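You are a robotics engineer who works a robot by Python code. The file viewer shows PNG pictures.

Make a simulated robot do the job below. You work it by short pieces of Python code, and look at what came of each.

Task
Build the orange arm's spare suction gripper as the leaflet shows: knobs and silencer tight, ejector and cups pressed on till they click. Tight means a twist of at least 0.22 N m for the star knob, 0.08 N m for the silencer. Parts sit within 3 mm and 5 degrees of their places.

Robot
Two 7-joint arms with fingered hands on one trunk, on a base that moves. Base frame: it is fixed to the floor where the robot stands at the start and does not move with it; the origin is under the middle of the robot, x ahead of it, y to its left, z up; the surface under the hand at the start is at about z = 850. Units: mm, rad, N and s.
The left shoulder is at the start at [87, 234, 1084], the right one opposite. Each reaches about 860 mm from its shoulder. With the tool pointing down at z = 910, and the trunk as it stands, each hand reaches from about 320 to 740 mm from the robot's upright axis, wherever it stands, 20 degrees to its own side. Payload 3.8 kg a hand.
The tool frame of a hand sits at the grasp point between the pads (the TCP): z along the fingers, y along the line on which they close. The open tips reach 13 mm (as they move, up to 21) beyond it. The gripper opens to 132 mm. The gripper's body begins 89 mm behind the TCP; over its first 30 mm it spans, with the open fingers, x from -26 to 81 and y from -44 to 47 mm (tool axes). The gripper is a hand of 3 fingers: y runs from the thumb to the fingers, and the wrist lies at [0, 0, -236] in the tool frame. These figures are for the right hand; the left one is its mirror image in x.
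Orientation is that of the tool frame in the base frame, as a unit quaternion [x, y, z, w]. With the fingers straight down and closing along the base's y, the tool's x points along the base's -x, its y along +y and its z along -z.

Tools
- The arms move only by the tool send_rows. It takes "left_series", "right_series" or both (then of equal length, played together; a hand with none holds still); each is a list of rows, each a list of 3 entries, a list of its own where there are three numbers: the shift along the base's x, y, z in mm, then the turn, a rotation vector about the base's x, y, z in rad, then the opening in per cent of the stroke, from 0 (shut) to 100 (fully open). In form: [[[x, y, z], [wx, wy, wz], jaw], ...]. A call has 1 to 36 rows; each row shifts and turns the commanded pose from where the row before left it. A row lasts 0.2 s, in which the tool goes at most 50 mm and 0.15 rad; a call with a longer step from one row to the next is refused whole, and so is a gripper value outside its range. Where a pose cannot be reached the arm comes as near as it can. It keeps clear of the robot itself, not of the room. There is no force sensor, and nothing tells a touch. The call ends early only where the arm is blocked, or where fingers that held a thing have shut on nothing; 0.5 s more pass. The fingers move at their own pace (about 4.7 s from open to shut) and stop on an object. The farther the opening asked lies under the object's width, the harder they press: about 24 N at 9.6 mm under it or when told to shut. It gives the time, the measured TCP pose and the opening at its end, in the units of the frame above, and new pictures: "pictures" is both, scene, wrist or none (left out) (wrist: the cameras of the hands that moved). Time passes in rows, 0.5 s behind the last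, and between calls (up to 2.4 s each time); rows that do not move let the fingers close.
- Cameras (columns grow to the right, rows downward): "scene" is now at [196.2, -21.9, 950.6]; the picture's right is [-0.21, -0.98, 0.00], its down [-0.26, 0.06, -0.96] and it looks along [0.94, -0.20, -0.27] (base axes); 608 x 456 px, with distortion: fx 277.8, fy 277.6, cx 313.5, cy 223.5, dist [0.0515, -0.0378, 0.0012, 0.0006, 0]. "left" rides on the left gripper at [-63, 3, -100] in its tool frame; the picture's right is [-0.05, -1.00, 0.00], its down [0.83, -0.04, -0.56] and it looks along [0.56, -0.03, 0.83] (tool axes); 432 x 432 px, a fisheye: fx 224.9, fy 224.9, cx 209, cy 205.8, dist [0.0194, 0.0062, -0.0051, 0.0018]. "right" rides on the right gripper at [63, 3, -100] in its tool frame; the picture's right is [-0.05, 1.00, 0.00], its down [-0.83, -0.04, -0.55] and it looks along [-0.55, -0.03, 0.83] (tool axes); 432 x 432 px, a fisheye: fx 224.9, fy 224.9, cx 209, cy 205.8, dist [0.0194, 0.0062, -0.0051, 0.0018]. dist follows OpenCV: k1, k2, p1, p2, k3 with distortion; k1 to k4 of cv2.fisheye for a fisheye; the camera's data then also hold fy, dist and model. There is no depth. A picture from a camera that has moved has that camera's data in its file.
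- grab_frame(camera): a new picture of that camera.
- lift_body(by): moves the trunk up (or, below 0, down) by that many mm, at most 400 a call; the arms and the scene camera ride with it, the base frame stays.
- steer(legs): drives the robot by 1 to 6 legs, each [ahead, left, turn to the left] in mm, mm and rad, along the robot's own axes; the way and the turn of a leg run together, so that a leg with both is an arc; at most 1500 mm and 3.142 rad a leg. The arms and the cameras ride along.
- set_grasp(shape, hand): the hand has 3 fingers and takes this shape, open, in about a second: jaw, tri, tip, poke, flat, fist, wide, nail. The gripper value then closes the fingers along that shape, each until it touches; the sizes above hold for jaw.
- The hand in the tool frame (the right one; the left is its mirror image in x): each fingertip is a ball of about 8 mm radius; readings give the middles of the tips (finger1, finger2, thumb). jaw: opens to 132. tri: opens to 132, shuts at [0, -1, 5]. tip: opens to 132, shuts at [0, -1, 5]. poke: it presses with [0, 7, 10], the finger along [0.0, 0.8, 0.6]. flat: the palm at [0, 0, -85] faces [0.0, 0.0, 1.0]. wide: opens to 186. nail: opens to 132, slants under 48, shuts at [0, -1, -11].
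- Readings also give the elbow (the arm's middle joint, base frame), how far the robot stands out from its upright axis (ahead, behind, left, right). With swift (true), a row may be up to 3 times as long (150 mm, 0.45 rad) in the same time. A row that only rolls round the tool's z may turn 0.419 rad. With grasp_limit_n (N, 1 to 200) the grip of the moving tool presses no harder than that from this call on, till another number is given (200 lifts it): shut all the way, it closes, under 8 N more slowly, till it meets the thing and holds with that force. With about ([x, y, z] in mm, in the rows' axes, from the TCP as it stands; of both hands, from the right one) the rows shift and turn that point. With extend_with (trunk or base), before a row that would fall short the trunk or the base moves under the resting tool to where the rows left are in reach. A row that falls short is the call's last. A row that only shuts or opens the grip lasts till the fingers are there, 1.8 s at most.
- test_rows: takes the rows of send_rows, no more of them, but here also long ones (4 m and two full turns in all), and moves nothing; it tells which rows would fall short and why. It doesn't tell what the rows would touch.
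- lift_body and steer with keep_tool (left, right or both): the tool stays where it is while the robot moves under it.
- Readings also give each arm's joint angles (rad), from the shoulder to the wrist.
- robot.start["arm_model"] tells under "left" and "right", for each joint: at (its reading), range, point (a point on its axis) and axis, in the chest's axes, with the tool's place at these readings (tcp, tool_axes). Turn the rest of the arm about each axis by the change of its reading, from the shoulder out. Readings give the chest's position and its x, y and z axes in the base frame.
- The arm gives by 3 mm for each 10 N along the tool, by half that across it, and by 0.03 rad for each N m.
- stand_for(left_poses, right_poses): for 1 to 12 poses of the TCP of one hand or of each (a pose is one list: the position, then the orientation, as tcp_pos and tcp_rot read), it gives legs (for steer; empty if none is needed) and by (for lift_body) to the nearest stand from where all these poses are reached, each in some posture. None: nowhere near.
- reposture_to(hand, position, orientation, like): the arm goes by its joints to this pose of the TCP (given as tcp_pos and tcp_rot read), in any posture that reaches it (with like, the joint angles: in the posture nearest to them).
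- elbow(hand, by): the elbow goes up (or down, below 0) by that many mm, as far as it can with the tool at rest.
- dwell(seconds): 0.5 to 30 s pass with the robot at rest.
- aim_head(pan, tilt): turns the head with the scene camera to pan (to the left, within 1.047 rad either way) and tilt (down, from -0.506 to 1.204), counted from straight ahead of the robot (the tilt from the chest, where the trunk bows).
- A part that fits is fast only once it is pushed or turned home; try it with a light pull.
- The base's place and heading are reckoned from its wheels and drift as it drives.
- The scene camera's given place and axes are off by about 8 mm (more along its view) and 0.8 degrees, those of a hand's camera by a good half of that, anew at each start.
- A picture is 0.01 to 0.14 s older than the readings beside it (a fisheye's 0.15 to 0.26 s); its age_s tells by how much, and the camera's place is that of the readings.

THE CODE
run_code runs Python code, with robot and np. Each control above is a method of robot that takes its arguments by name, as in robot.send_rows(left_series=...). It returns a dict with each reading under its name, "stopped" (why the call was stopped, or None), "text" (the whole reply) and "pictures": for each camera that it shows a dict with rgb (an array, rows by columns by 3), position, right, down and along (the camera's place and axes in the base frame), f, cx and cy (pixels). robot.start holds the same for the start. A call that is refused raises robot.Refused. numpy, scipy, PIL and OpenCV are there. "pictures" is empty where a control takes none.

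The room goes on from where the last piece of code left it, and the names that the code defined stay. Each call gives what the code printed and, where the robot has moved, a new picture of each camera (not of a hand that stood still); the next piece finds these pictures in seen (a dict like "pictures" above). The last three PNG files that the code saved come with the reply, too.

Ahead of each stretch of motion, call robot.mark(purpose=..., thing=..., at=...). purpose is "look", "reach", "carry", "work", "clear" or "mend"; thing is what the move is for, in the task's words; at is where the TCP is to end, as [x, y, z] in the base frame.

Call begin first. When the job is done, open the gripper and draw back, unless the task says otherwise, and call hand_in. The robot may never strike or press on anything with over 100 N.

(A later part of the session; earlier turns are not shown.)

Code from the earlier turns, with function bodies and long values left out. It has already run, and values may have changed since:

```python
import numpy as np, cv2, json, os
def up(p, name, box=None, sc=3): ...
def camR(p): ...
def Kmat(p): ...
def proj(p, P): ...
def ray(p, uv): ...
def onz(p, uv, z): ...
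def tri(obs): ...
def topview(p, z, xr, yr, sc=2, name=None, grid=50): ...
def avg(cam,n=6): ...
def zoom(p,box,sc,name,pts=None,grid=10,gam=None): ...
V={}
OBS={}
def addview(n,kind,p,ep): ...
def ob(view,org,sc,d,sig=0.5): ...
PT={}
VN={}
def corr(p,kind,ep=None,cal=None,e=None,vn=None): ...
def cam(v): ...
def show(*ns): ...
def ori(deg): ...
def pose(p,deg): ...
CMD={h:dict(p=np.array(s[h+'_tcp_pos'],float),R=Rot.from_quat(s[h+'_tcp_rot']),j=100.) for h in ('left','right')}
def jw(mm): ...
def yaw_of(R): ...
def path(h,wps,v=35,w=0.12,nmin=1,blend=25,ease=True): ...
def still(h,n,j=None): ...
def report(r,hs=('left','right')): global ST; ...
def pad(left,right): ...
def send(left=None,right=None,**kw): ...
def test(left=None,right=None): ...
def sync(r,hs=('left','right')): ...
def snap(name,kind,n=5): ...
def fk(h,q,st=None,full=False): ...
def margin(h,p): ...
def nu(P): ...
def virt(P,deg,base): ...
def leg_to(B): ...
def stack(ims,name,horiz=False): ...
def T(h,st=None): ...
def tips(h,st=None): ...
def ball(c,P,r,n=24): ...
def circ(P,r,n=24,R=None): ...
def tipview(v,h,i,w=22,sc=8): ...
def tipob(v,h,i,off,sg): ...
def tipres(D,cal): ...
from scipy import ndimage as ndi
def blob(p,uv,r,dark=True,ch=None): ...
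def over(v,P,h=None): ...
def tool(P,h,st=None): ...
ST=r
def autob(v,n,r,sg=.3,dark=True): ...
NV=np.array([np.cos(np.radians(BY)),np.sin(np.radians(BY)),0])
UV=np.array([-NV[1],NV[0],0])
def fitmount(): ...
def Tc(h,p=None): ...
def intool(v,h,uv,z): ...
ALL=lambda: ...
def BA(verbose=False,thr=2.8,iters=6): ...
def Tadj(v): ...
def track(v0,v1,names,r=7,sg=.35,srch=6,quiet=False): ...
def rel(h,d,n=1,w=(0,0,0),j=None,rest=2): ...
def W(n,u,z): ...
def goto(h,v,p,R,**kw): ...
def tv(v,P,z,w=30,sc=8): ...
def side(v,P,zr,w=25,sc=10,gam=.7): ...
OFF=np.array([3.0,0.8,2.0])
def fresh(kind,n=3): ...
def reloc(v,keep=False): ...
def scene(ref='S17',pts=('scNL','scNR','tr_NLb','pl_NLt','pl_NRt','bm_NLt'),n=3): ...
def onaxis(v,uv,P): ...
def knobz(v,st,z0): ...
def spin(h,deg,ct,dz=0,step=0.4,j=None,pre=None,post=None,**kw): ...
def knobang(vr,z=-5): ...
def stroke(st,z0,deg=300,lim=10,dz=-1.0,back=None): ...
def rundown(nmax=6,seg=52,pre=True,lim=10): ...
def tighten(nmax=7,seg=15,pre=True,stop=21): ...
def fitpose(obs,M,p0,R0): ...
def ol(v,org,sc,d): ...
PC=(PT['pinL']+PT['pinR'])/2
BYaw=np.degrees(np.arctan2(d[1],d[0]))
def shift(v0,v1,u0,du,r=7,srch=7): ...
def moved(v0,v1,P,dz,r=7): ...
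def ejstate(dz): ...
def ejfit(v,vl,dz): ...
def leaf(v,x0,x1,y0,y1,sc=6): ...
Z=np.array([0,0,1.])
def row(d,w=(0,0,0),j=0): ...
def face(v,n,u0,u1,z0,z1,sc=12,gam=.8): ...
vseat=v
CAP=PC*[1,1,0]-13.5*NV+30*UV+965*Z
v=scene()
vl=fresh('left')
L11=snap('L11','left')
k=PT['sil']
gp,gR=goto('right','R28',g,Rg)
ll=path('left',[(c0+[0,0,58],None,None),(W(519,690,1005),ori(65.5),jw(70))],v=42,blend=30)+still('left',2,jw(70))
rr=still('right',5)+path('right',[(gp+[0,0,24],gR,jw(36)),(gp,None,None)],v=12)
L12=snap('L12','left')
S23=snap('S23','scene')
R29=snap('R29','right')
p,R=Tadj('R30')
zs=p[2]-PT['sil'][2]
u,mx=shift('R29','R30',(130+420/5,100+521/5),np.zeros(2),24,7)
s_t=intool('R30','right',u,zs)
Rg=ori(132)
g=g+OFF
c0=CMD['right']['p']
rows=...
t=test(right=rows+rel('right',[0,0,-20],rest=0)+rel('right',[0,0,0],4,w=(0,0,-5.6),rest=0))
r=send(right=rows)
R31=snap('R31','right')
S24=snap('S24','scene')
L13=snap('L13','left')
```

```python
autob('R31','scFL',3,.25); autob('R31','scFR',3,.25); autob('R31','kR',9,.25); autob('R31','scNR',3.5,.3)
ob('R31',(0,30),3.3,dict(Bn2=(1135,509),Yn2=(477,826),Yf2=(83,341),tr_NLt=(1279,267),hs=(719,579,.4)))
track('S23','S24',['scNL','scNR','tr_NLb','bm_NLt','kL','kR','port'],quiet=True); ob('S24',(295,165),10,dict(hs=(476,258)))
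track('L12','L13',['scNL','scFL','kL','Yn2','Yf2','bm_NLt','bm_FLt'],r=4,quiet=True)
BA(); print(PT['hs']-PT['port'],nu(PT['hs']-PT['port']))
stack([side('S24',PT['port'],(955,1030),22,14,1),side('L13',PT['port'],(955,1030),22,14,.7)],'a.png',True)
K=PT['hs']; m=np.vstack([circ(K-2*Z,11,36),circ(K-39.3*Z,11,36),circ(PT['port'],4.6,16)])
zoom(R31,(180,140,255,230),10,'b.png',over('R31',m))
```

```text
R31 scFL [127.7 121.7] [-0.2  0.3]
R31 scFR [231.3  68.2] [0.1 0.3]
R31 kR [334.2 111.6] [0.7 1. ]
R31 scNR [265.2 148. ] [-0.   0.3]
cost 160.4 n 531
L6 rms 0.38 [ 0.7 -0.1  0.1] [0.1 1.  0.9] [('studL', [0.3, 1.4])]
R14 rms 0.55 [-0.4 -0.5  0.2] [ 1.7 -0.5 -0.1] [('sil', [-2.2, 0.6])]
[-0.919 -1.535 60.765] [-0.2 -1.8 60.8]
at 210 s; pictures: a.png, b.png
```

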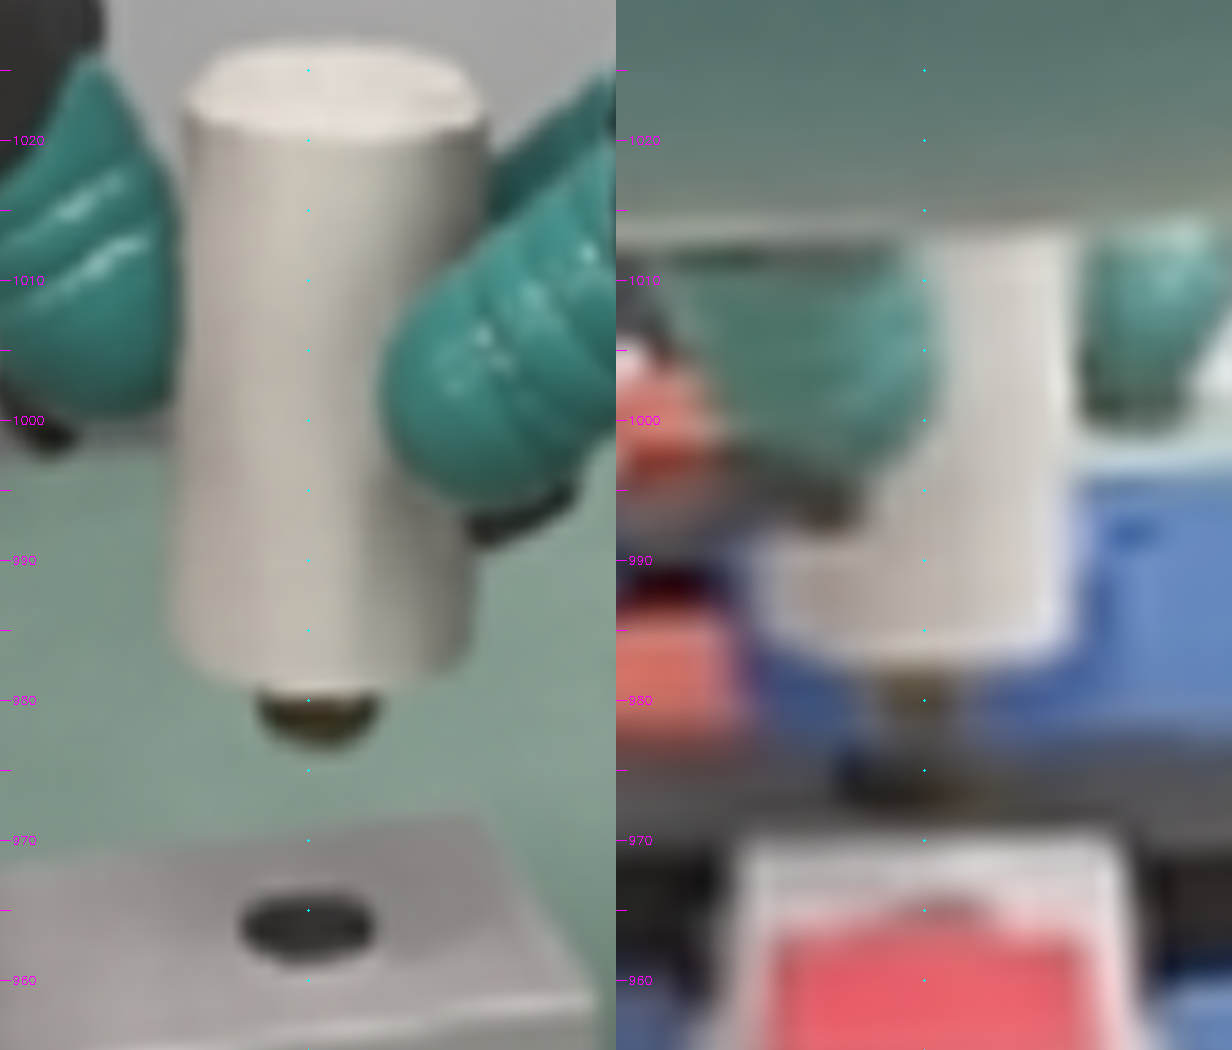

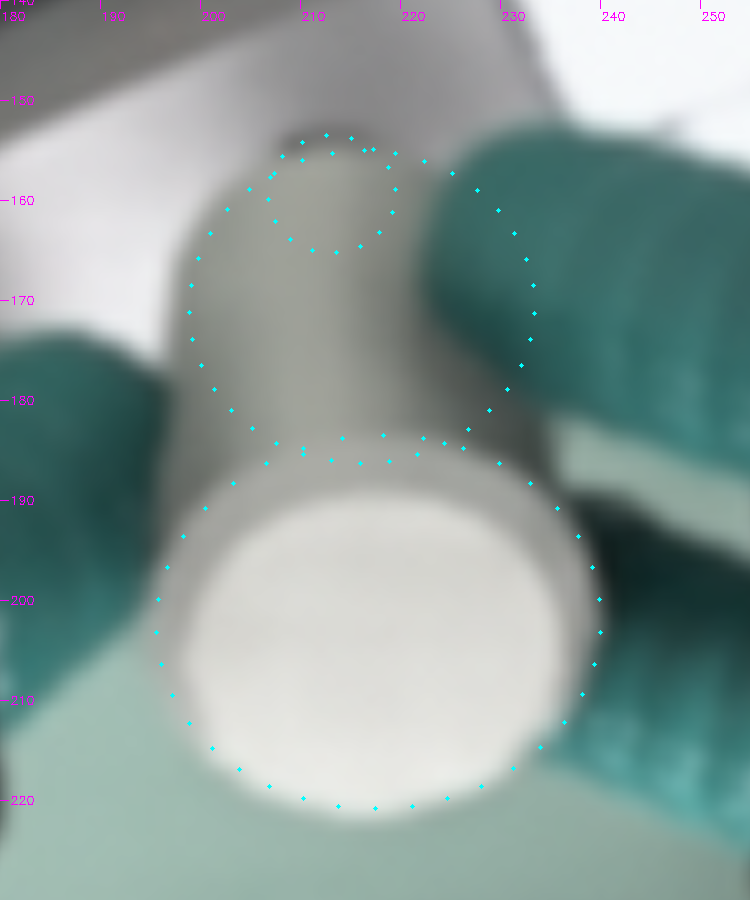

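```python
HS=PT['hs'].copy()
def silz(v,z0):
    m=moved('S24',v,HS,z0-HS[2],r=10); return round(HS[2]+m[0],2),m[1:]
r=send(right=[row(-0.5*NV+0.95*UV-5*Z),row(-5*Z)]+rel('right',[0,0,-7.5],4,rest=1))
v1=scene(); print(silz(v1,1007)); vl=fresh('left'); VN[vl]=VN['L13']
vr=fresh('right'); print(Tc('right',V[vr][1])[0]-CMD['right']['p'],shift('R31',vr,(217.9,205.4),np.zeros(2),20,5))
stack([side(v1,PT['port'],(955,1015),22,12,1),side(vl,PT['port'],(955,1015),22,12,.7)],'a.png',True)
```

```text
t 211.1 stopped None
right [621.9, 109.1, 994.3] yaw 132.4 err [-3.5 -1.7 -3.4] [-3. -3.  6.] w 14.7 
   tips [[11.9, 15.0, 6.0], [-12.0, 14.6, 5.1], [0.0, -15.1, 4.5]] q [1.429, 0.993, -1.005, 2.009, 1.607, -1.721, -2.742] elb [470.0, -144.4, 1185.7]
(np.float64(1008.59), (-2.26, 0.94))
[-3.936 -2.057 -2.188] (array([216.9 , 205.15]), 0.9928635358810425)
at 211 s; pictures: scene, right, a.png
```

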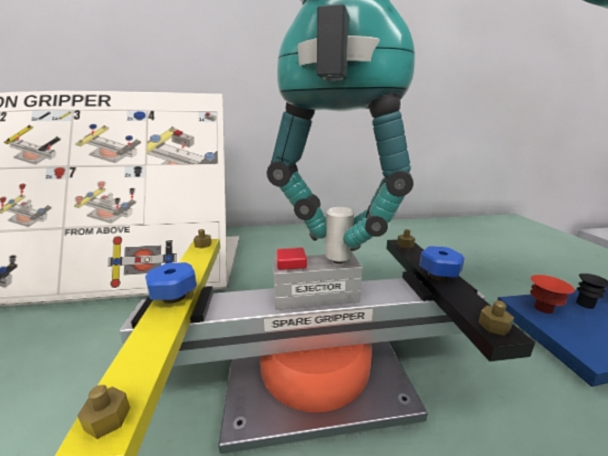

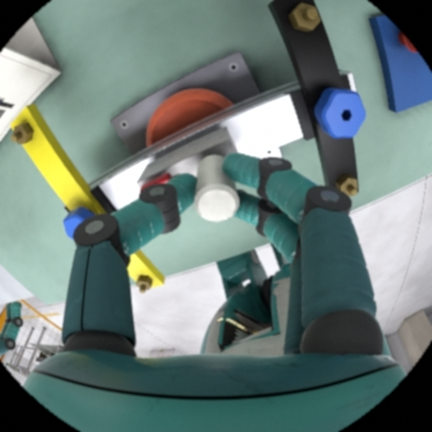

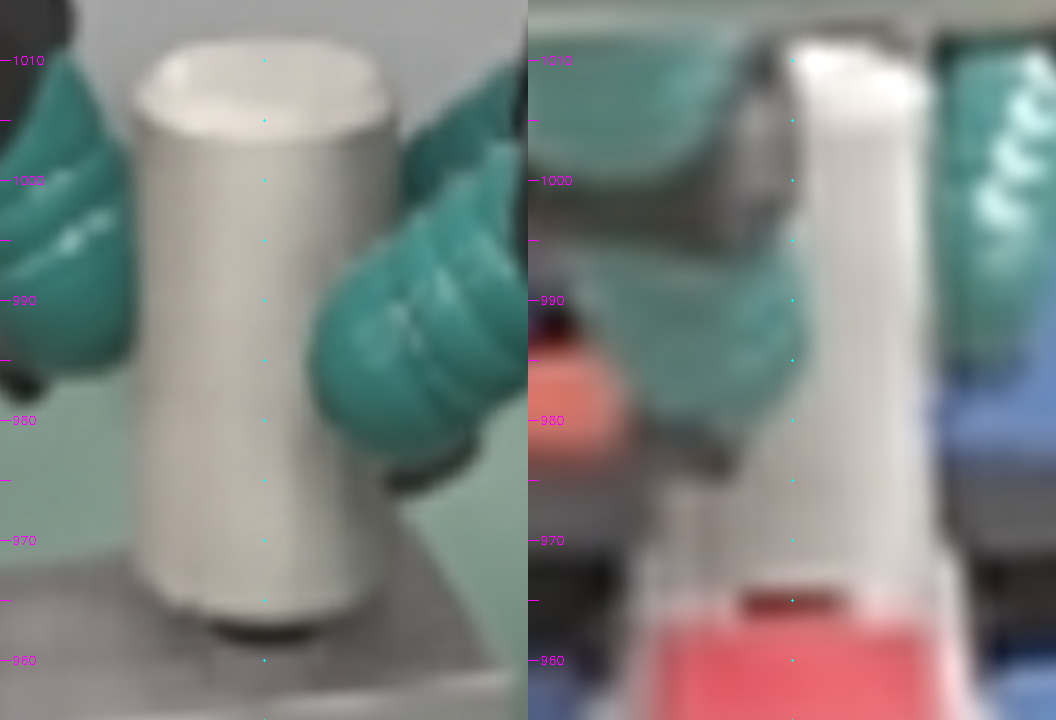

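```python
s_t=intool(vr,'right',(216.9,205.15),-12.5); print(s_t)
vS0=v1; HS0=PT['port']*[1,1,0]+1008.5*Z
def silz(v,z0):
    m=moved(vS0,v,HS0,z0-HS0[2],r=9); return round(HS0[2]+m[0],2),m[1:]
robot.mark(purpose="work", thing="silencer", at=[620,108,990])
def sstroke(z0,deg=326,back=326,dz=-1.0,first=False,lim=12):
    r=spin('right',-deg,s_t,dz=dz,step=.36,j=0,pre=[row(-0.8*Z)] if first else still('right',2,0),grasp_limit_n=lim)
    va=fresh('right'); e1=(Tc('right',V[va][1])[1]*CMD['right']['R'].inv()).as_rotvec()[2]*1e3
    v1=scene(); print(' END',silz(v1,z0+dz),'yaw err',round(e1,1))
    ims=[side(v1,PT['port'],(955,1015),22,9,1),zoom(V[va][1],(170,140,270,240),5.4,None)]
    if back:
        r=spin('right',back,s_t,step=.41,j=jw(29),pre=still('right',1,jw(29)))
        v1=scene(n=5); z=silz(v1,z0+dz); print(' FREE',z); ims.append(side(v1,PT['port'],(955,1015),22,9,1))
    return silz(v1,z0+dz)[0],np.hstack(ims)
z,im=sstroke(1008.5,320,0,dz=-.3,first=True); stack([im],'a.png')
```

```text
[ -0.709   2.742 -12.5  ]
t 215.1 stopped None
right [621.4, 111.3, 994.0] yaw 172.1 err [-2.5 -0.8 -2.6] [-2.  0.  2.] w 13.4 
   tips [[11.9, 15.0, 6.0], [-12.0, 14.6, 5.1], [0.0, -15.1, 4.5]] q [1.506, 1.028, -1.103, 2.019, 1.648, -1.648, 2.85] elb [470.4, -145.8, 1205.7]
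 END (np.float64(1007.49), (0.62, 0.72)) yaw err 0.8
at 215 s; pictures: scene, right, a.png
```

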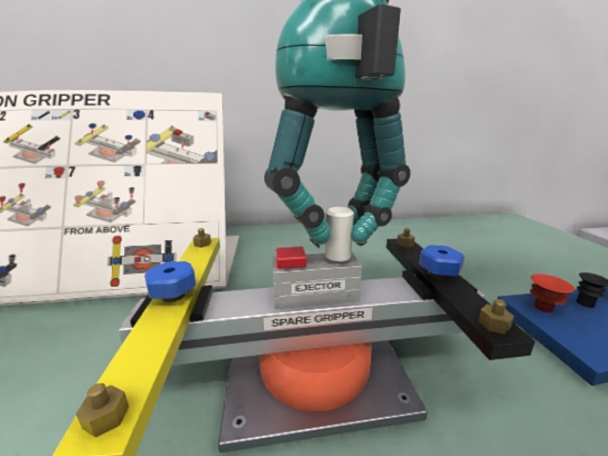

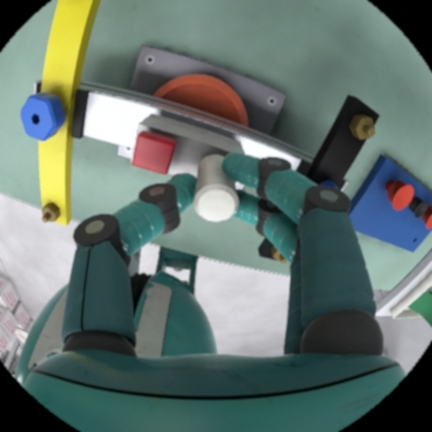

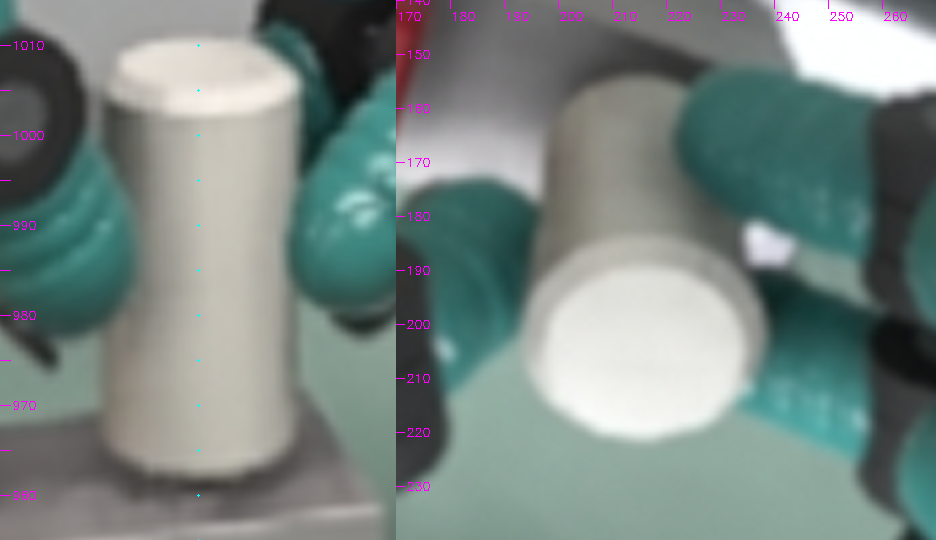

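```python
def edges(v,P,zs,w=3,win=2.2):
    c=cam(v); d=np.asarray(P)-c['position']; e=np.array([d[1],-d[0],0]); e/=np.linalg.norm(e); out=[]
    for z0,sgn in zs:
        zz=np.arange(z0-win-1,z0+win+1,.05); A,Zz=np.meshgrid(np.arange(-w,w+.1,.5),zz); Q=np.array([P[0],P[1],0])+A[...,None]*e; Q[...,2]=Zz
        uv=proj(c,Q); pr=ndi.map_coordinates(c['rgb'].astype(float).mean(2),[uv[...,1],uv[...,0]],order=3).mean(1)
        g=ndi.gaussian_filter1d(pr,8,order=1)*sgn; g[:20]=0; g[-20:]=0; k=g.argmax(); wt=np.clip(g-.5*g[k],0,None)*(np.abs(np.arange(len(g))-k)<25); out.append(round(float((wt*zz).sum()/wt.sum()),2))
    return out
def silz(v,z0):
    e=edges(v,PT['port'],[(z0+3.2,-1),(z0-5.1,1),(z0-45,1)]); return round((e[0]-3.2+e[1]+5.1)/2,2),e
print(silz(vS0,1008.5))
s_t=np.array([-0.5,2.4,0])
r=spin('right',326,s_t,step=.41,j=jw(29),pre=still('right',1,jw(29)))
v1=scene(n=5); z=silz(v1,1007.5); print(' FREE',z); z=z[0]; ims=[]
for i in range(2):
    z1,im=sstroke(z); ims.append(im); done=z-z1<.55; z=z1
    if done: print('STOP'); break
stack(ims,'a.png')
```

```text
(1008.46, [1011.62, 1003.4, 963.32])
t 219.5 stopped None
right [621.4, 110.8, 994.6] yaw 138.5 err [-3.7 -0.5 -2. ] [-5. -2.  9.] w 29.3 
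   tips [[13.0, 22.8, 4.5], [-12.3, 22.9, 5.2], [0.1, -22.9, 4.6]] q [1.428, 0.99, -1.011, 2.007, 1.606, -1.717, -2.848] elb [470.6, -143.9, 1185.6]
 FREE (1007.36, [1010.61, 1002.21, 962.35])
t 224.5 stopped None
right [620.0, 111.3, 993.1] yaw 172.3 err [-3.9 -0.8 -2.5] [ 2. -4.  6.] w 13.1 
   tips [[11.8, 14.9, 5.2], [-12.2, 15.5, 4.4], [0.0, -14.4, 4.2]] q [1.492, 1.026, -1.096, 2.019, 1.641, -1.646, 2.847] elb [468.8, -144.0, 1203.7]
 END (1006.15, [1009.39, 1001.02, 961.05]) yaw err 5.8
t 229.0 stopped None
right [620.9, 109.7, 991.8] yaw 138.7 err [-4.2 -1.6 -3.8] [-1. -2. 12.] w 27.6 
   tips [[12.6, 23.0, 5.6], [-11.8, 23.6, 6.2], [-0.2, -23.3, 3.6]] q [1.431, 0.995, -1.014, 2.012, 1.607, -1.714, -2.848] elb [472.6, -143.0, 1186.2]
 FREE (1006.17, [1009.41, 1001.03, 961.04])
t 234.0 stopped None
right [619.4, 110.2, 989.8] yaw 172.1 err [-4.5 -1.9 -4.8] [ 2. -6.  2.] w 11.7 
   tips [[11.6, 14.1, 4.3], [-12.2, 13.8, 6.3], [0.5, -14.7, 3.6]] q [1.487, 1.025, -1.1, 2.023, 1.63, -1.642, 2.85] elb [466.3, -147.9, 1203.9]
 END (1004.99, [1008.35, 999.74, 959.9]) yaw err 2.3
t 238.4 stopped None
right [621.5, 111.1, 991.0] yaw 138.5 err [-3.6 -0.2 -3.6] [-4. -0.  9.] w 28.7 
   tips [[11.9, 23.5, 4.8], [-12.9, 22.7, 4.7], [-0.7, -24.3, 3.6]] q [1.422, 0.986, -1.009, 2.009, 1.597, -1.717, -2.848] elb [469.3, -143.1, 1185.5]
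 FREE (1004.97, [1008.3, 999.75, 959.8])
at 238 s; pictures: scene, right, a.png
```

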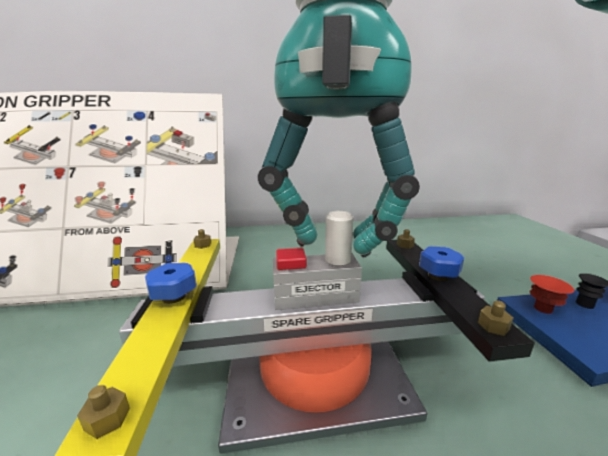

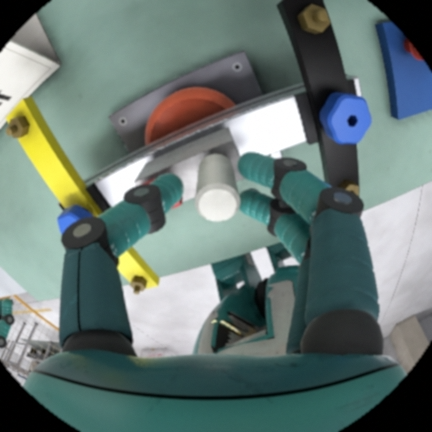

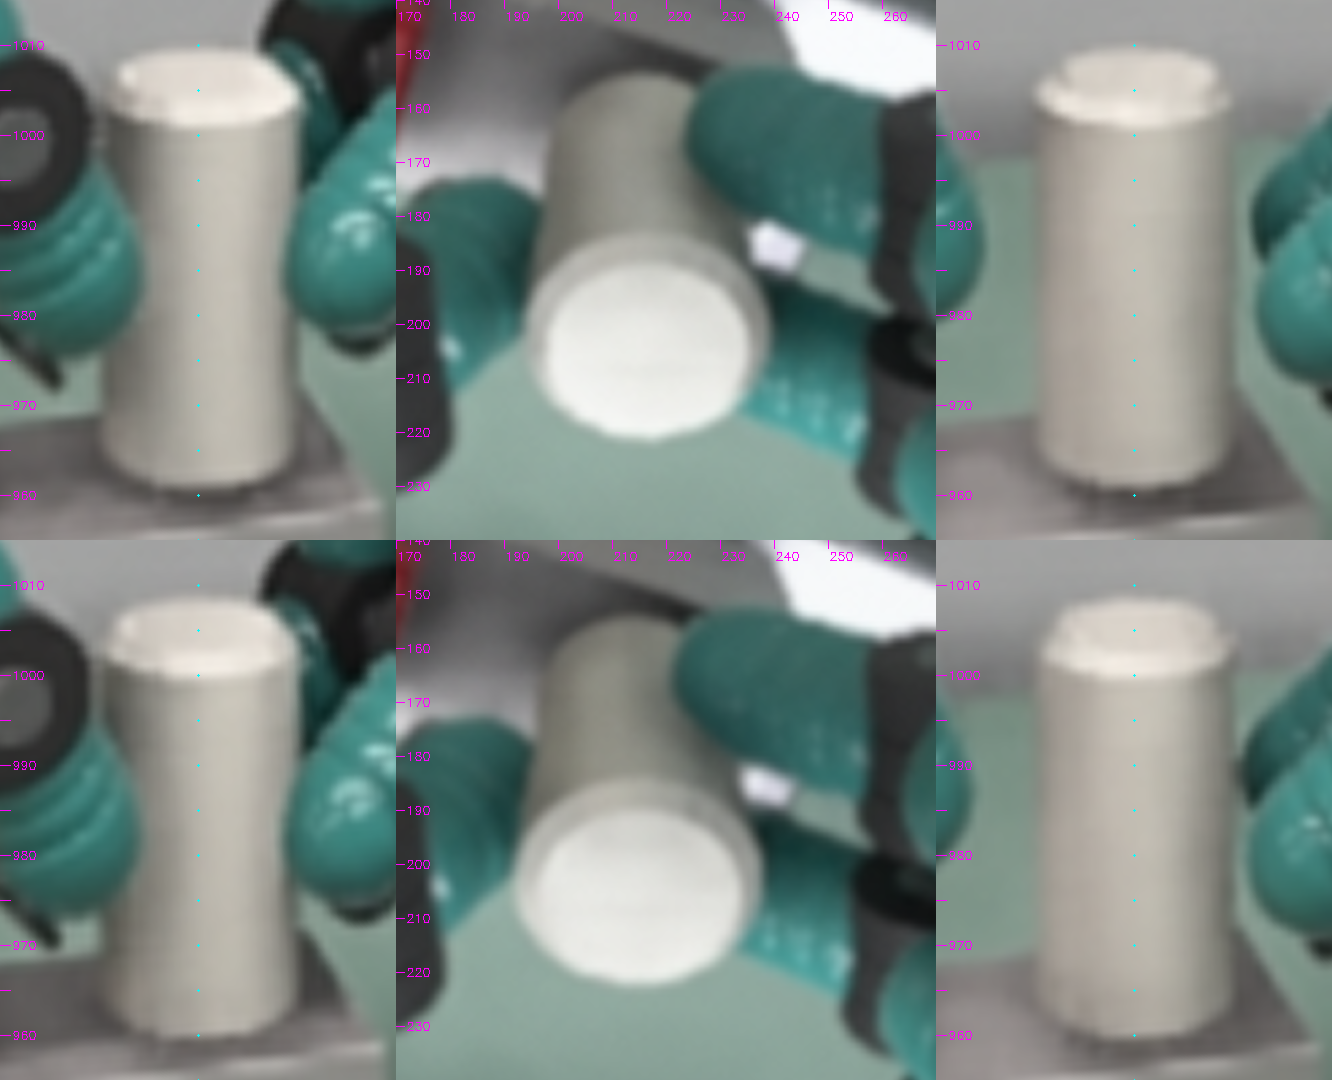

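```python
z,im=sstroke(z,dz=-0.8)
def sseg(deg,z,pre=None,lim=12,dz=0):
    r=spin('right',-deg,s_t,dz=dz,step=.33 if deg>60 else .2,j=0,pre=pre,grasp_limit_n=lim)
    va=fresh('right'); e1=(Tc('right',V[va][1])[1]*CMD['right']['R'].inv()).as_rotvec()[2]*1e3
    v1=scene(n=4); zz=silz(v1,z); print(' SEG',zz,'yaw err',round(e1,1),shift('R31',va,(217.9,205.4),np.zeros(2),20,7)[0])
    return np.vstack([side(v1,PT['port'],(955,1012),22,7,1),zoom(V[va][1],(178,145,255,230),4,None)])
ims=[sseg(145,z-.5,still('right',2,0),dz=-.3)]
ims.append(sseg(35,z-.6))
stack(ims,'a.png',True)
```

```text
t 243.5 stopped None
right [619.8, 110.7, 989.7] yaw 172.0 err [-4.1 -1.4 -4.1] [-2. -4. -0.] w 11.7 
   tips [[12.1, 15.5, 6.4], [-11.3, 13.7, 5.2], [-0.6, -15.0, 4.6]] q [1.478, 1.019, -1.089, 2.021, 1.627, -1.653, 2.855] elb [467.3, -145.7, 1199.3]
 END (1003.83, [1007.2, 998.56, 958.67]) yaw err 1.1
t 248.0 stopped None
right [620.4, 110.8, 988.5] yaw 138.5 err [-4.7 -0.5 -5.3] [-2.  1.  9.] w 27.5 
   tips [[10.9, 23.3, 5.8], [-11.3, 23.1, 5.5], [-0.8, -23.0, 4.2]] q [1.422, 0.991, -1.016, 2.011, 1.6, -1.709, -2.848] elb [470.5, -144.6, 1182.3]
 FREE (1003.9, [1007.22, 998.69, 958.74])
t 251.5 stopped None
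right [618.5, 105.6, 988.2] yaw -6.8 err [-3.8 -1.9 -5.3] [2. 6. 4.] w 12.5 
   tips [[11.4, 13.7, 4.2], [-12.4, 15.1, 5.1], [0.8, -14.7, 3.8]] q [1.429, 1.012, -1.028, 2.018, 1.614, -1.695, -0.323] elb [468.7, -150.1, 1185.6]
 SEG (1003.4, [1006.74, 998.17, 958.3]) yaw err 4.3 [214.65 199.9 ]
t 252.9 stopped None
right [615.1, 109.1, 989.0] yaw -41.5 err [-6.   0.7 -4.5] [3. 7. 9.] w 11.5 
   tips [[12.6, 10.6, 4.5], [-11.5, 16.7, 6.0], [0.4, -14.3, 3.9]] q [1.445, 1.021, -1.049, 2.028, 1.625, -1.677, 0.293] elb [466.8, -149.9, 1192.6]
 SEG (1003.38, [1006.65, 998.21, 958.34]) yaw err 7.4 [215.9   205.275]
at 253 s; pictures: scene, right, a.png
```

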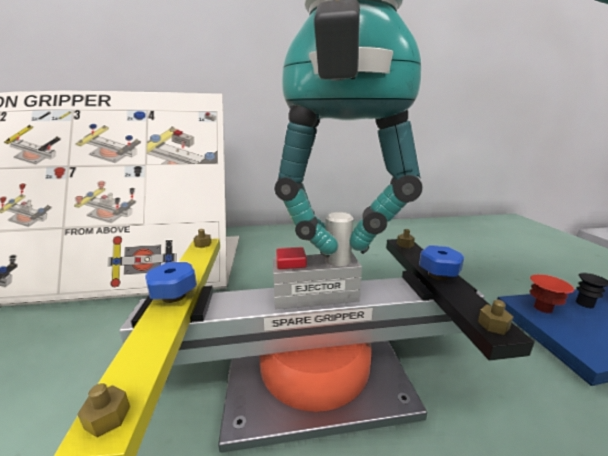

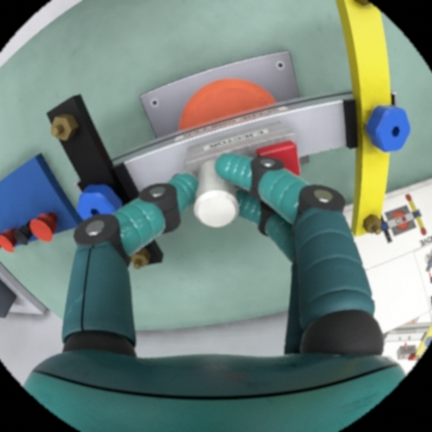

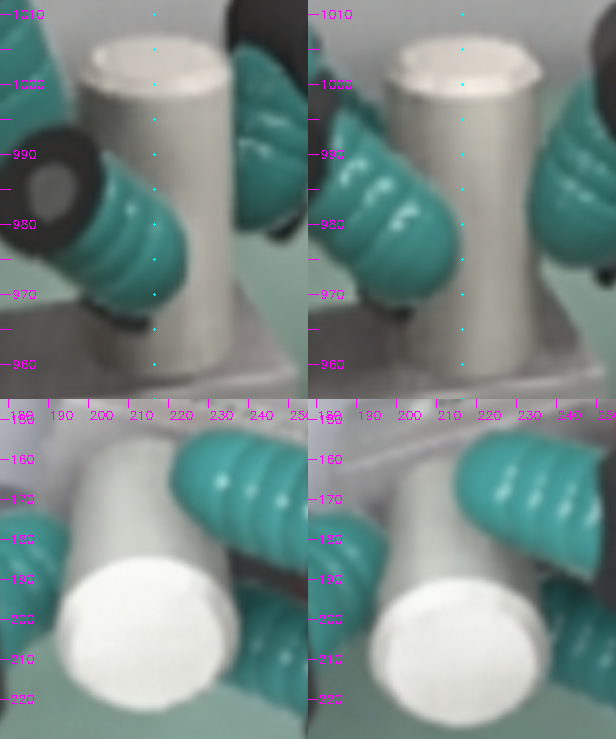

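```python
ims=[sseg(20,1003.3)]
q1=ST['right_joint angles']
robot.mark(purpose="clear", thing="silencer", at=[620,108,1045])
r=send(right=still('right',2,jw(40)))
va=fresh('right'); print((Tc('right',V[va][1])[1]*CMD['right']['R'].inv()).as_rotvec()*1e3,np.array(ST['right_joint angles'])-q1)
v1=scene(n=6); print(silz(v1,1003.3))
stack(ims+[side(v1,PT['port'],(950,1012),22,12,1)],'a.png',True)
```

```text
t 253.7 stopped None
right [615.5, 108.7, 990.7] yaw -61.3 err [-5.3 -0.4 -2.8] [ 4.  2. 12.] w 11.7 
   tips [[12.3, 7.5, 4.0], [-12.6, 18.0, 6.2], [0.7, -12.7, 3.3]] q [1.447, 1.021, -1.049, 2.03, 1.621, -1.676, 0.641] elb [468.0, -147.4, 1194.9]
 SEG (1003.48, [1008.34, 996.73, 957.92]) yaw err 13.5 [218.65 212.4 ]
t 255.4 stopped None
right [617.5, 107.9, 990.6] yaw -61.6 err [-3.3 -1.2 -2.9] [4. 2. 7.] w 40.7 
   tips [[12.0, 28.9, 5.4], [-12.4, 28.9, 4.5], [0.2, -28.7, 3.6]] q [1.447, 1.023, -1.049, 2.03, 1.623, -1.676, 0.644] elb [468.0, -147.4, 1194.9]
[3.798 2.892 7.056] [0.    0.002 0.    0.    0.002 0.    0.003]
(1004.38, [1007.69, 999.16, 959.3])
at 255 s; pictures: scene, right, a.png
```

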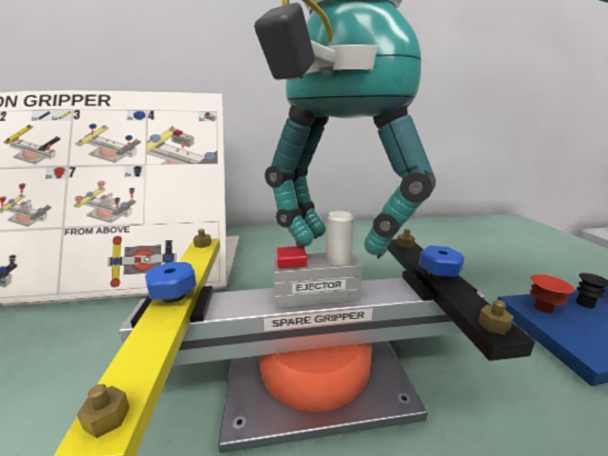

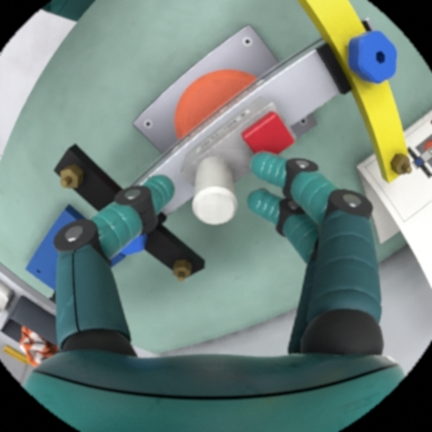

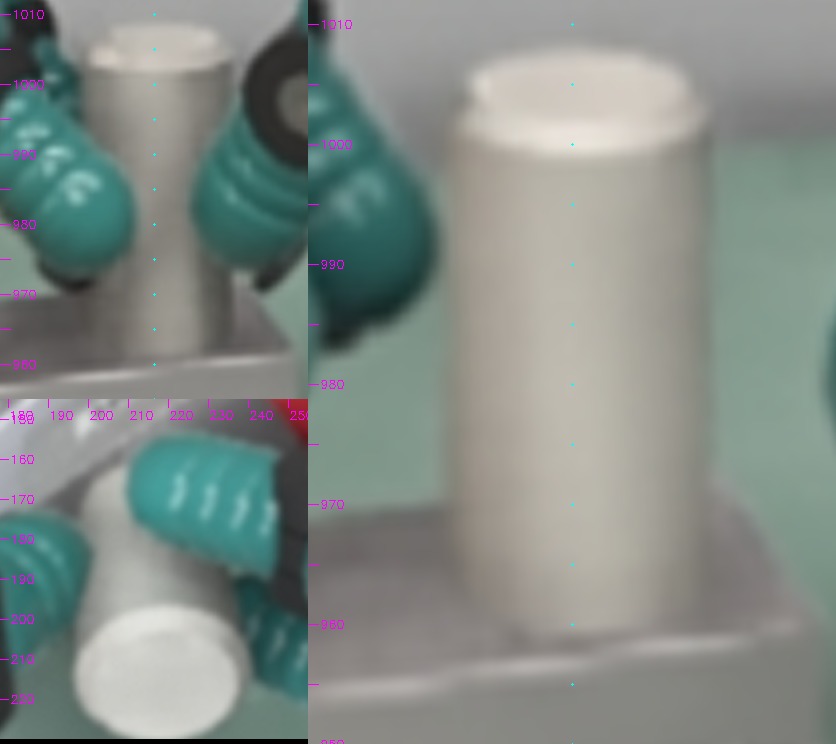

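```python
print(moved('S23',v1,PC*[1,1,0]-13.5*NV+0*UV+947*Z,0),moved('S23',v1,PC*[1,1,0]-13.5*NV+17*UV+947*Z,0),moved('S23',v1,PC*[1,1,0]-13.5*NV-17*UV+947*Z,0))
stack([face('S23',-13.5,-45,45,918,1015,8),face(v1,-13.5,-45,45,918,1015,8)],'a.png',True)
vl=fresh('left'); stack([zoom(L12,(170,315,220,380),12,None),zoom(V[vl][1],(170,315,220,380),12,None)],'b.png',True)
```

```text
(np.float64(1.19), 0.7, 0.81) (np.float64(1.03), 0.52, 0.8) (np.float64(1.22), 0.37, 0.92)
at 255 s; pictures: a.png, b.png
```

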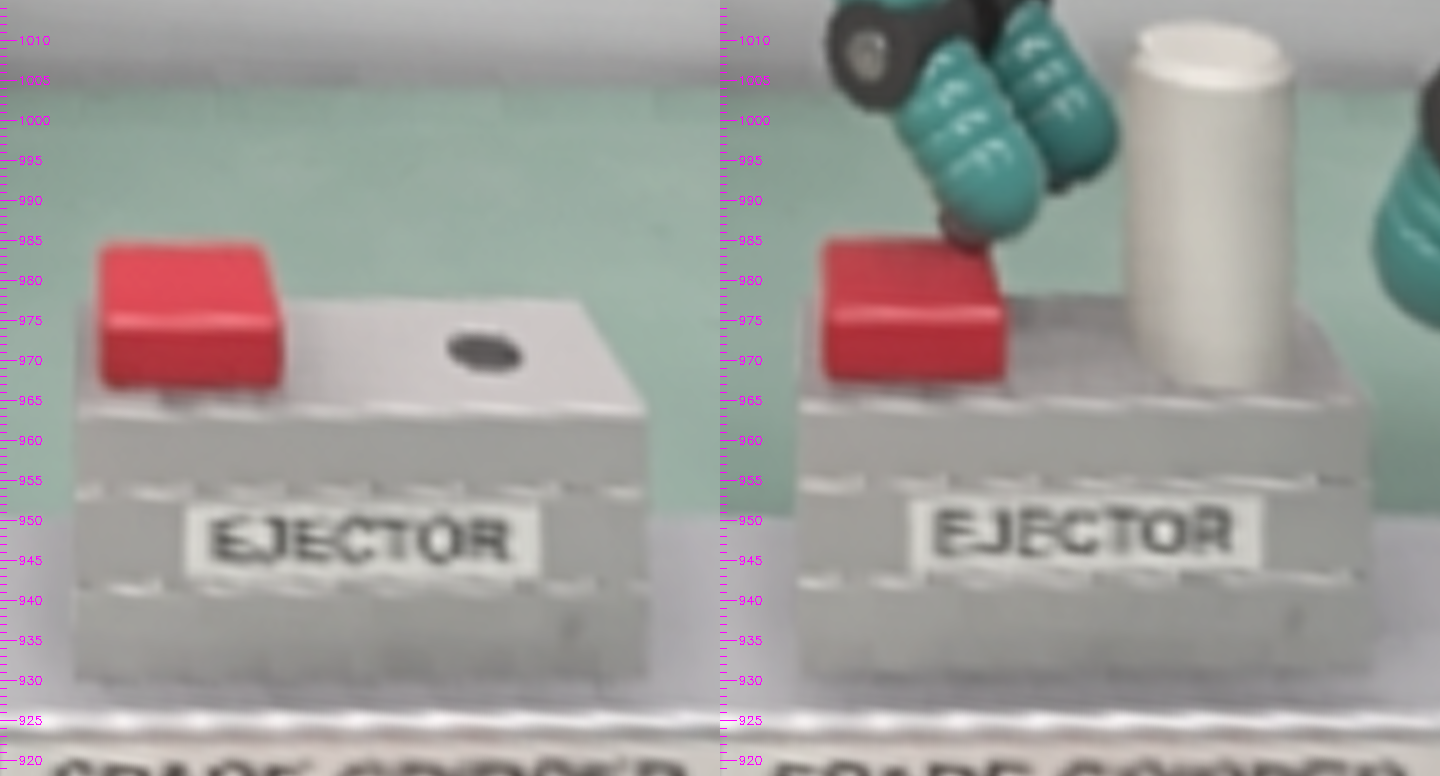

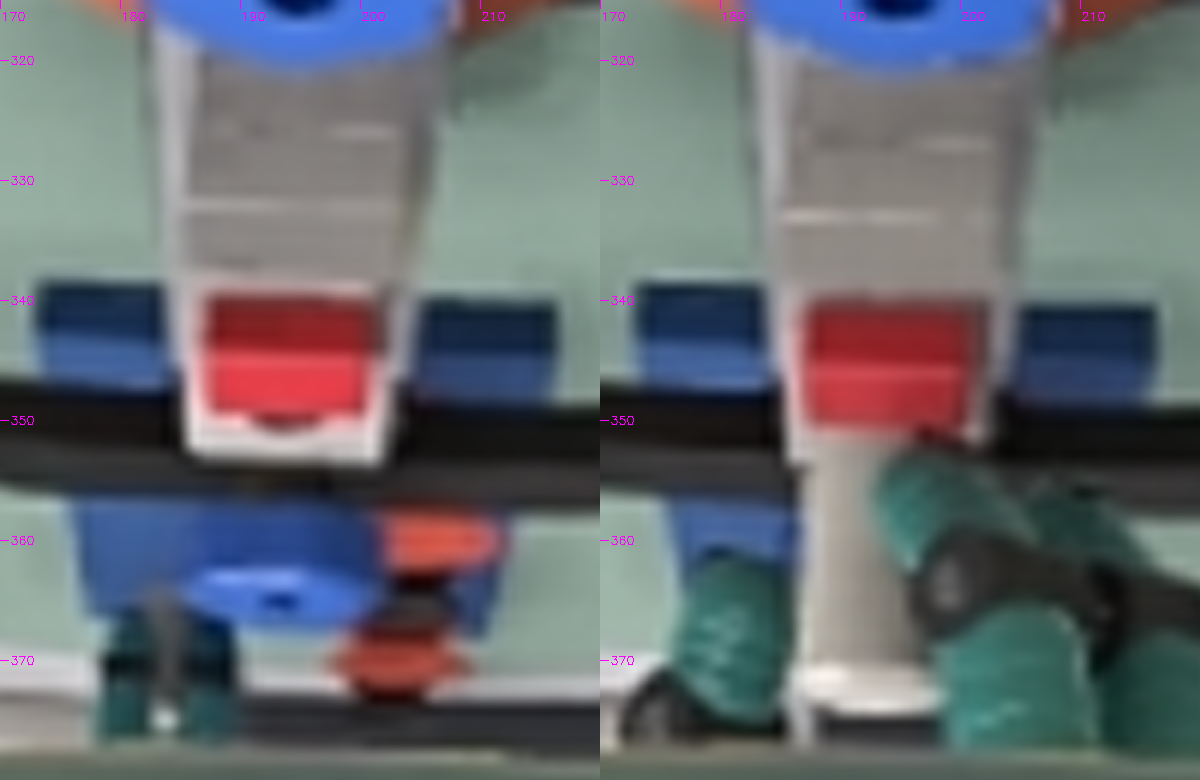

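```python
track('R10',va,['scNL','scNR'],r=5); track('R31',va,['Bn2','Yf2','Bf2'],r=5,quiet=True); autob(va,'kL',8)
for k in ('Bn2','Yf2','Bf2'): OBS.pop((va,k),None)
reloc(va); print(Tadj(va)[0])
Rg=ori(BYaw-180); g=PC+Rg.apply([0,-0.3,0]); g[2]=955
gp,gR=goto('right',va,g,Rg); c0=CMD['right']['p']; print(gp-c0)
rows=path('right',[(c0+3*Z+2*UV,ori(-100),jw(46)),(gp+22*Z,gR,None),(gp,None,None)],v=12,w=.14,blend=8)+still('right',1,jw(46))
t=test(right=rows); assert 'every row' in t['text']
robot.mark(purpose="mend", thing="ejector", at=[float(a) for a in g])
r=send(right=rows)
va=fresh('right'); v1=scene()
print(Tc('right',V[va][1])[0]-g, moved('S23',v1,CAP,1))
zoom(V[va][1],(120,60,300,290),4.5,'a.png',over(va,ALL()))
```

```text
R192 scNL [-1.   -0.75] 0.98;  R192 scNR [-1.75  0.  ] 0.97;
R192 kL [379.9  56.8] [ 0.1 -1.2]
[617.375 107.422 990.336]
[  9.809  18.223 -35.336]
TEST every row is in reach
right fingertips at the last pose, as now bent (base frame): [[658.0, 126.0, 948.0], [648.0, 104.0, 949.0], [600.0, 139.0, 950.0]]
t 257.8 stopped None
right [625.6, 126.8, 955.4] yaw -114.5 err [-5.  -0.5 -2.8] [ 7. -1.  5.] w 46.1 
   tips [[11.9, 31.1, 4.7], [-11.6, 29.9, 4.6], [-0.5, -32.3, 4.2]] q [1.424, 0.944, -1.121, 1.986, 1.543, -1.623, 1.583] elb [481.0, -132.3, 1177.0]
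[-0.64  -1.059 -0.506] (np.float64(0.74), 0.57, 0.98)
at 258 s; pictures: scene, right, a.png
```

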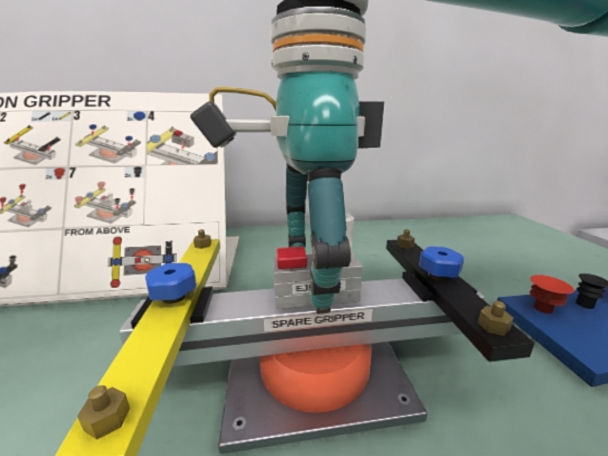

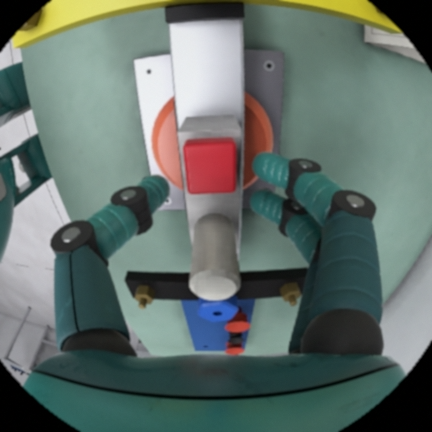

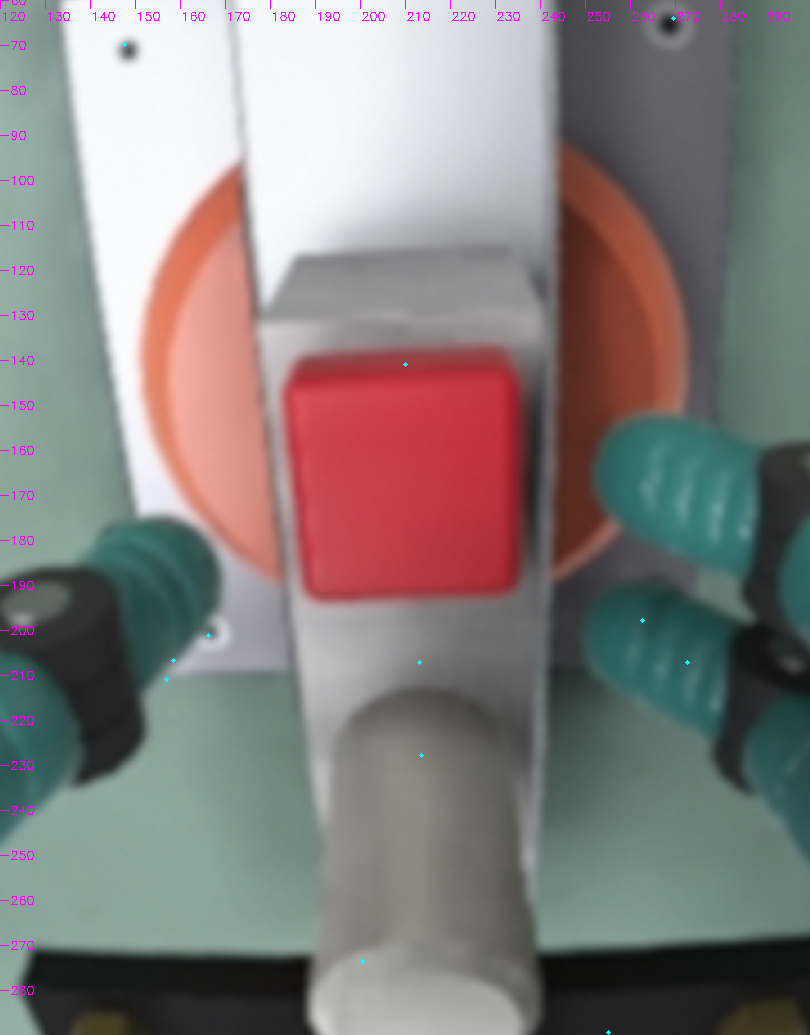

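```python
ER=PC*[1,1,0]-13.5*NV-33*UV+962*Z
def ejz(tag):
    v=scene(n=4); print(tag,moved('S23',v,CAP,0),moved('S23',v,PC*[1,1,0]-13.5*NV+22*UV+947*Z,0,5),moved('S23',v,PC*[1,1,0]-13.5*NV-36*UV+950*Z,0,4)); return v
r=send(right=still('right',3,0),grasp_limit_n=200); v0=ejz('gripped')
r=send(right=rel('right',[0,0,-10],5,rest=1)); v1=ejz('pressed')
stack([face(w,-13.5,-45,45,918,985,6) for w in ('S23',v0,v1)],'a.png',True)
```

```text
t 259.7 stopped None
right [625.7, 126.7, 955.0] yaw -114.5 err [-4.9 -0.6 -3.2] [ 7. -1.  5.] w 24.3 
   tips [[12.5, 20.5, 4.7], [-12.3, 20.5, 5.1], [0.0, -18.8, 3.5]] q [1.424, 0.946, -1.121, 1.988, 1.541, -1.621, 1.583] elb [481.0, -132.3, 1177.0]
gripped (np.float64(0.85), 0.42, 0.98) (np.float64(1.15), 0.22, 0.98) (np.float64(-3.44), 4.72, 0.75)
t 261.0 stopped None
right [628.0, 125.7, 951.6] yaw -114.4 err [-2.6 -1.6  3.4] [ 7. -8.  7.] w 24.9 
   tips [[12.5, 20.5, 4.7], [-11.9, 19.5, 3.8], [0.0, -18.8, 3.5]] q [1.417, 0.942, -1.122, 1.984, 1.529, -1.616, 1.581] elb [481.2, -135.7, 1173.7]
pressed (np.float64(-0.68), 0.17, 0.95) (np.float64(0.01), -0.1, 0.96) (np.float64(-1.34), -4.79, 0.68)
at 261 s; pictures: scene, right, a.png
```

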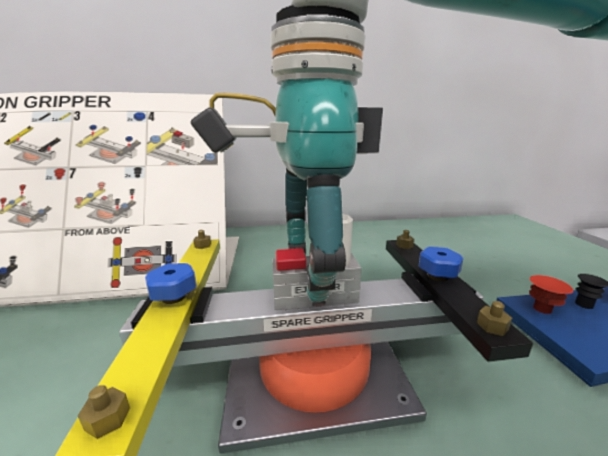

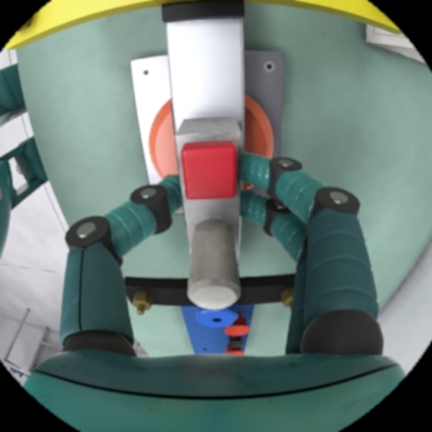

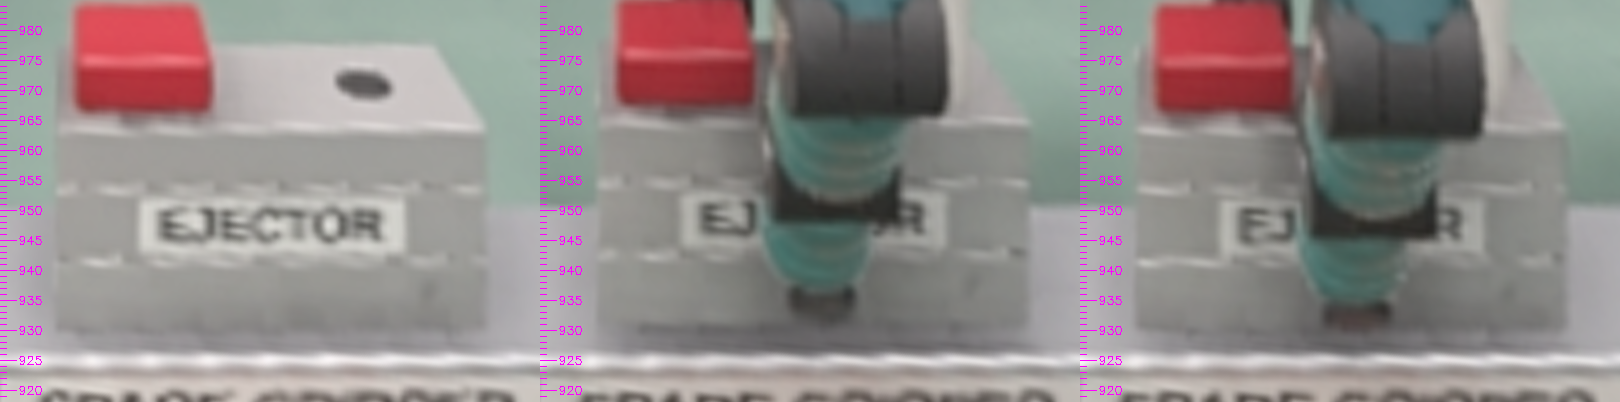

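```python
r=send(right=rel('right',[0,0,10.8],4,rest=1)); v2=ejz('pulled')
va=fresh('right'); print(Tc('right',V[va][1])[0]-CMD['right']['p'])
stack([face(w,-13.5,-45,45,918,985,6) for w in ('S23',v1,v2)],'a.png',True)
```

```text
t 262.6 stopped None
right [628.2, 126.5, 953.0] yaw -114.3 err [-2.4 -0.8 -6. ] [ 5. -5.  8.] w 24.5 
   tips [[12.5, 20.5, 4.7], [-12.5, 20.0, 5.5], [0.0, -18.8, 3.5]] q [1.421, 0.946, -1.119, 1.99, 1.538, -1.623, 1.583] elb [480.4, -132.4, 1173.3]
pulled (np.float64(-0.23), 0.19, 0.98) (np.float64(0.01), -0.2, 0.96) (np.float64(-0.12), 0.01, 0.75)
[-3.888 -1.746 -5.677]
at 263 s; pictures: scene, a.png
```

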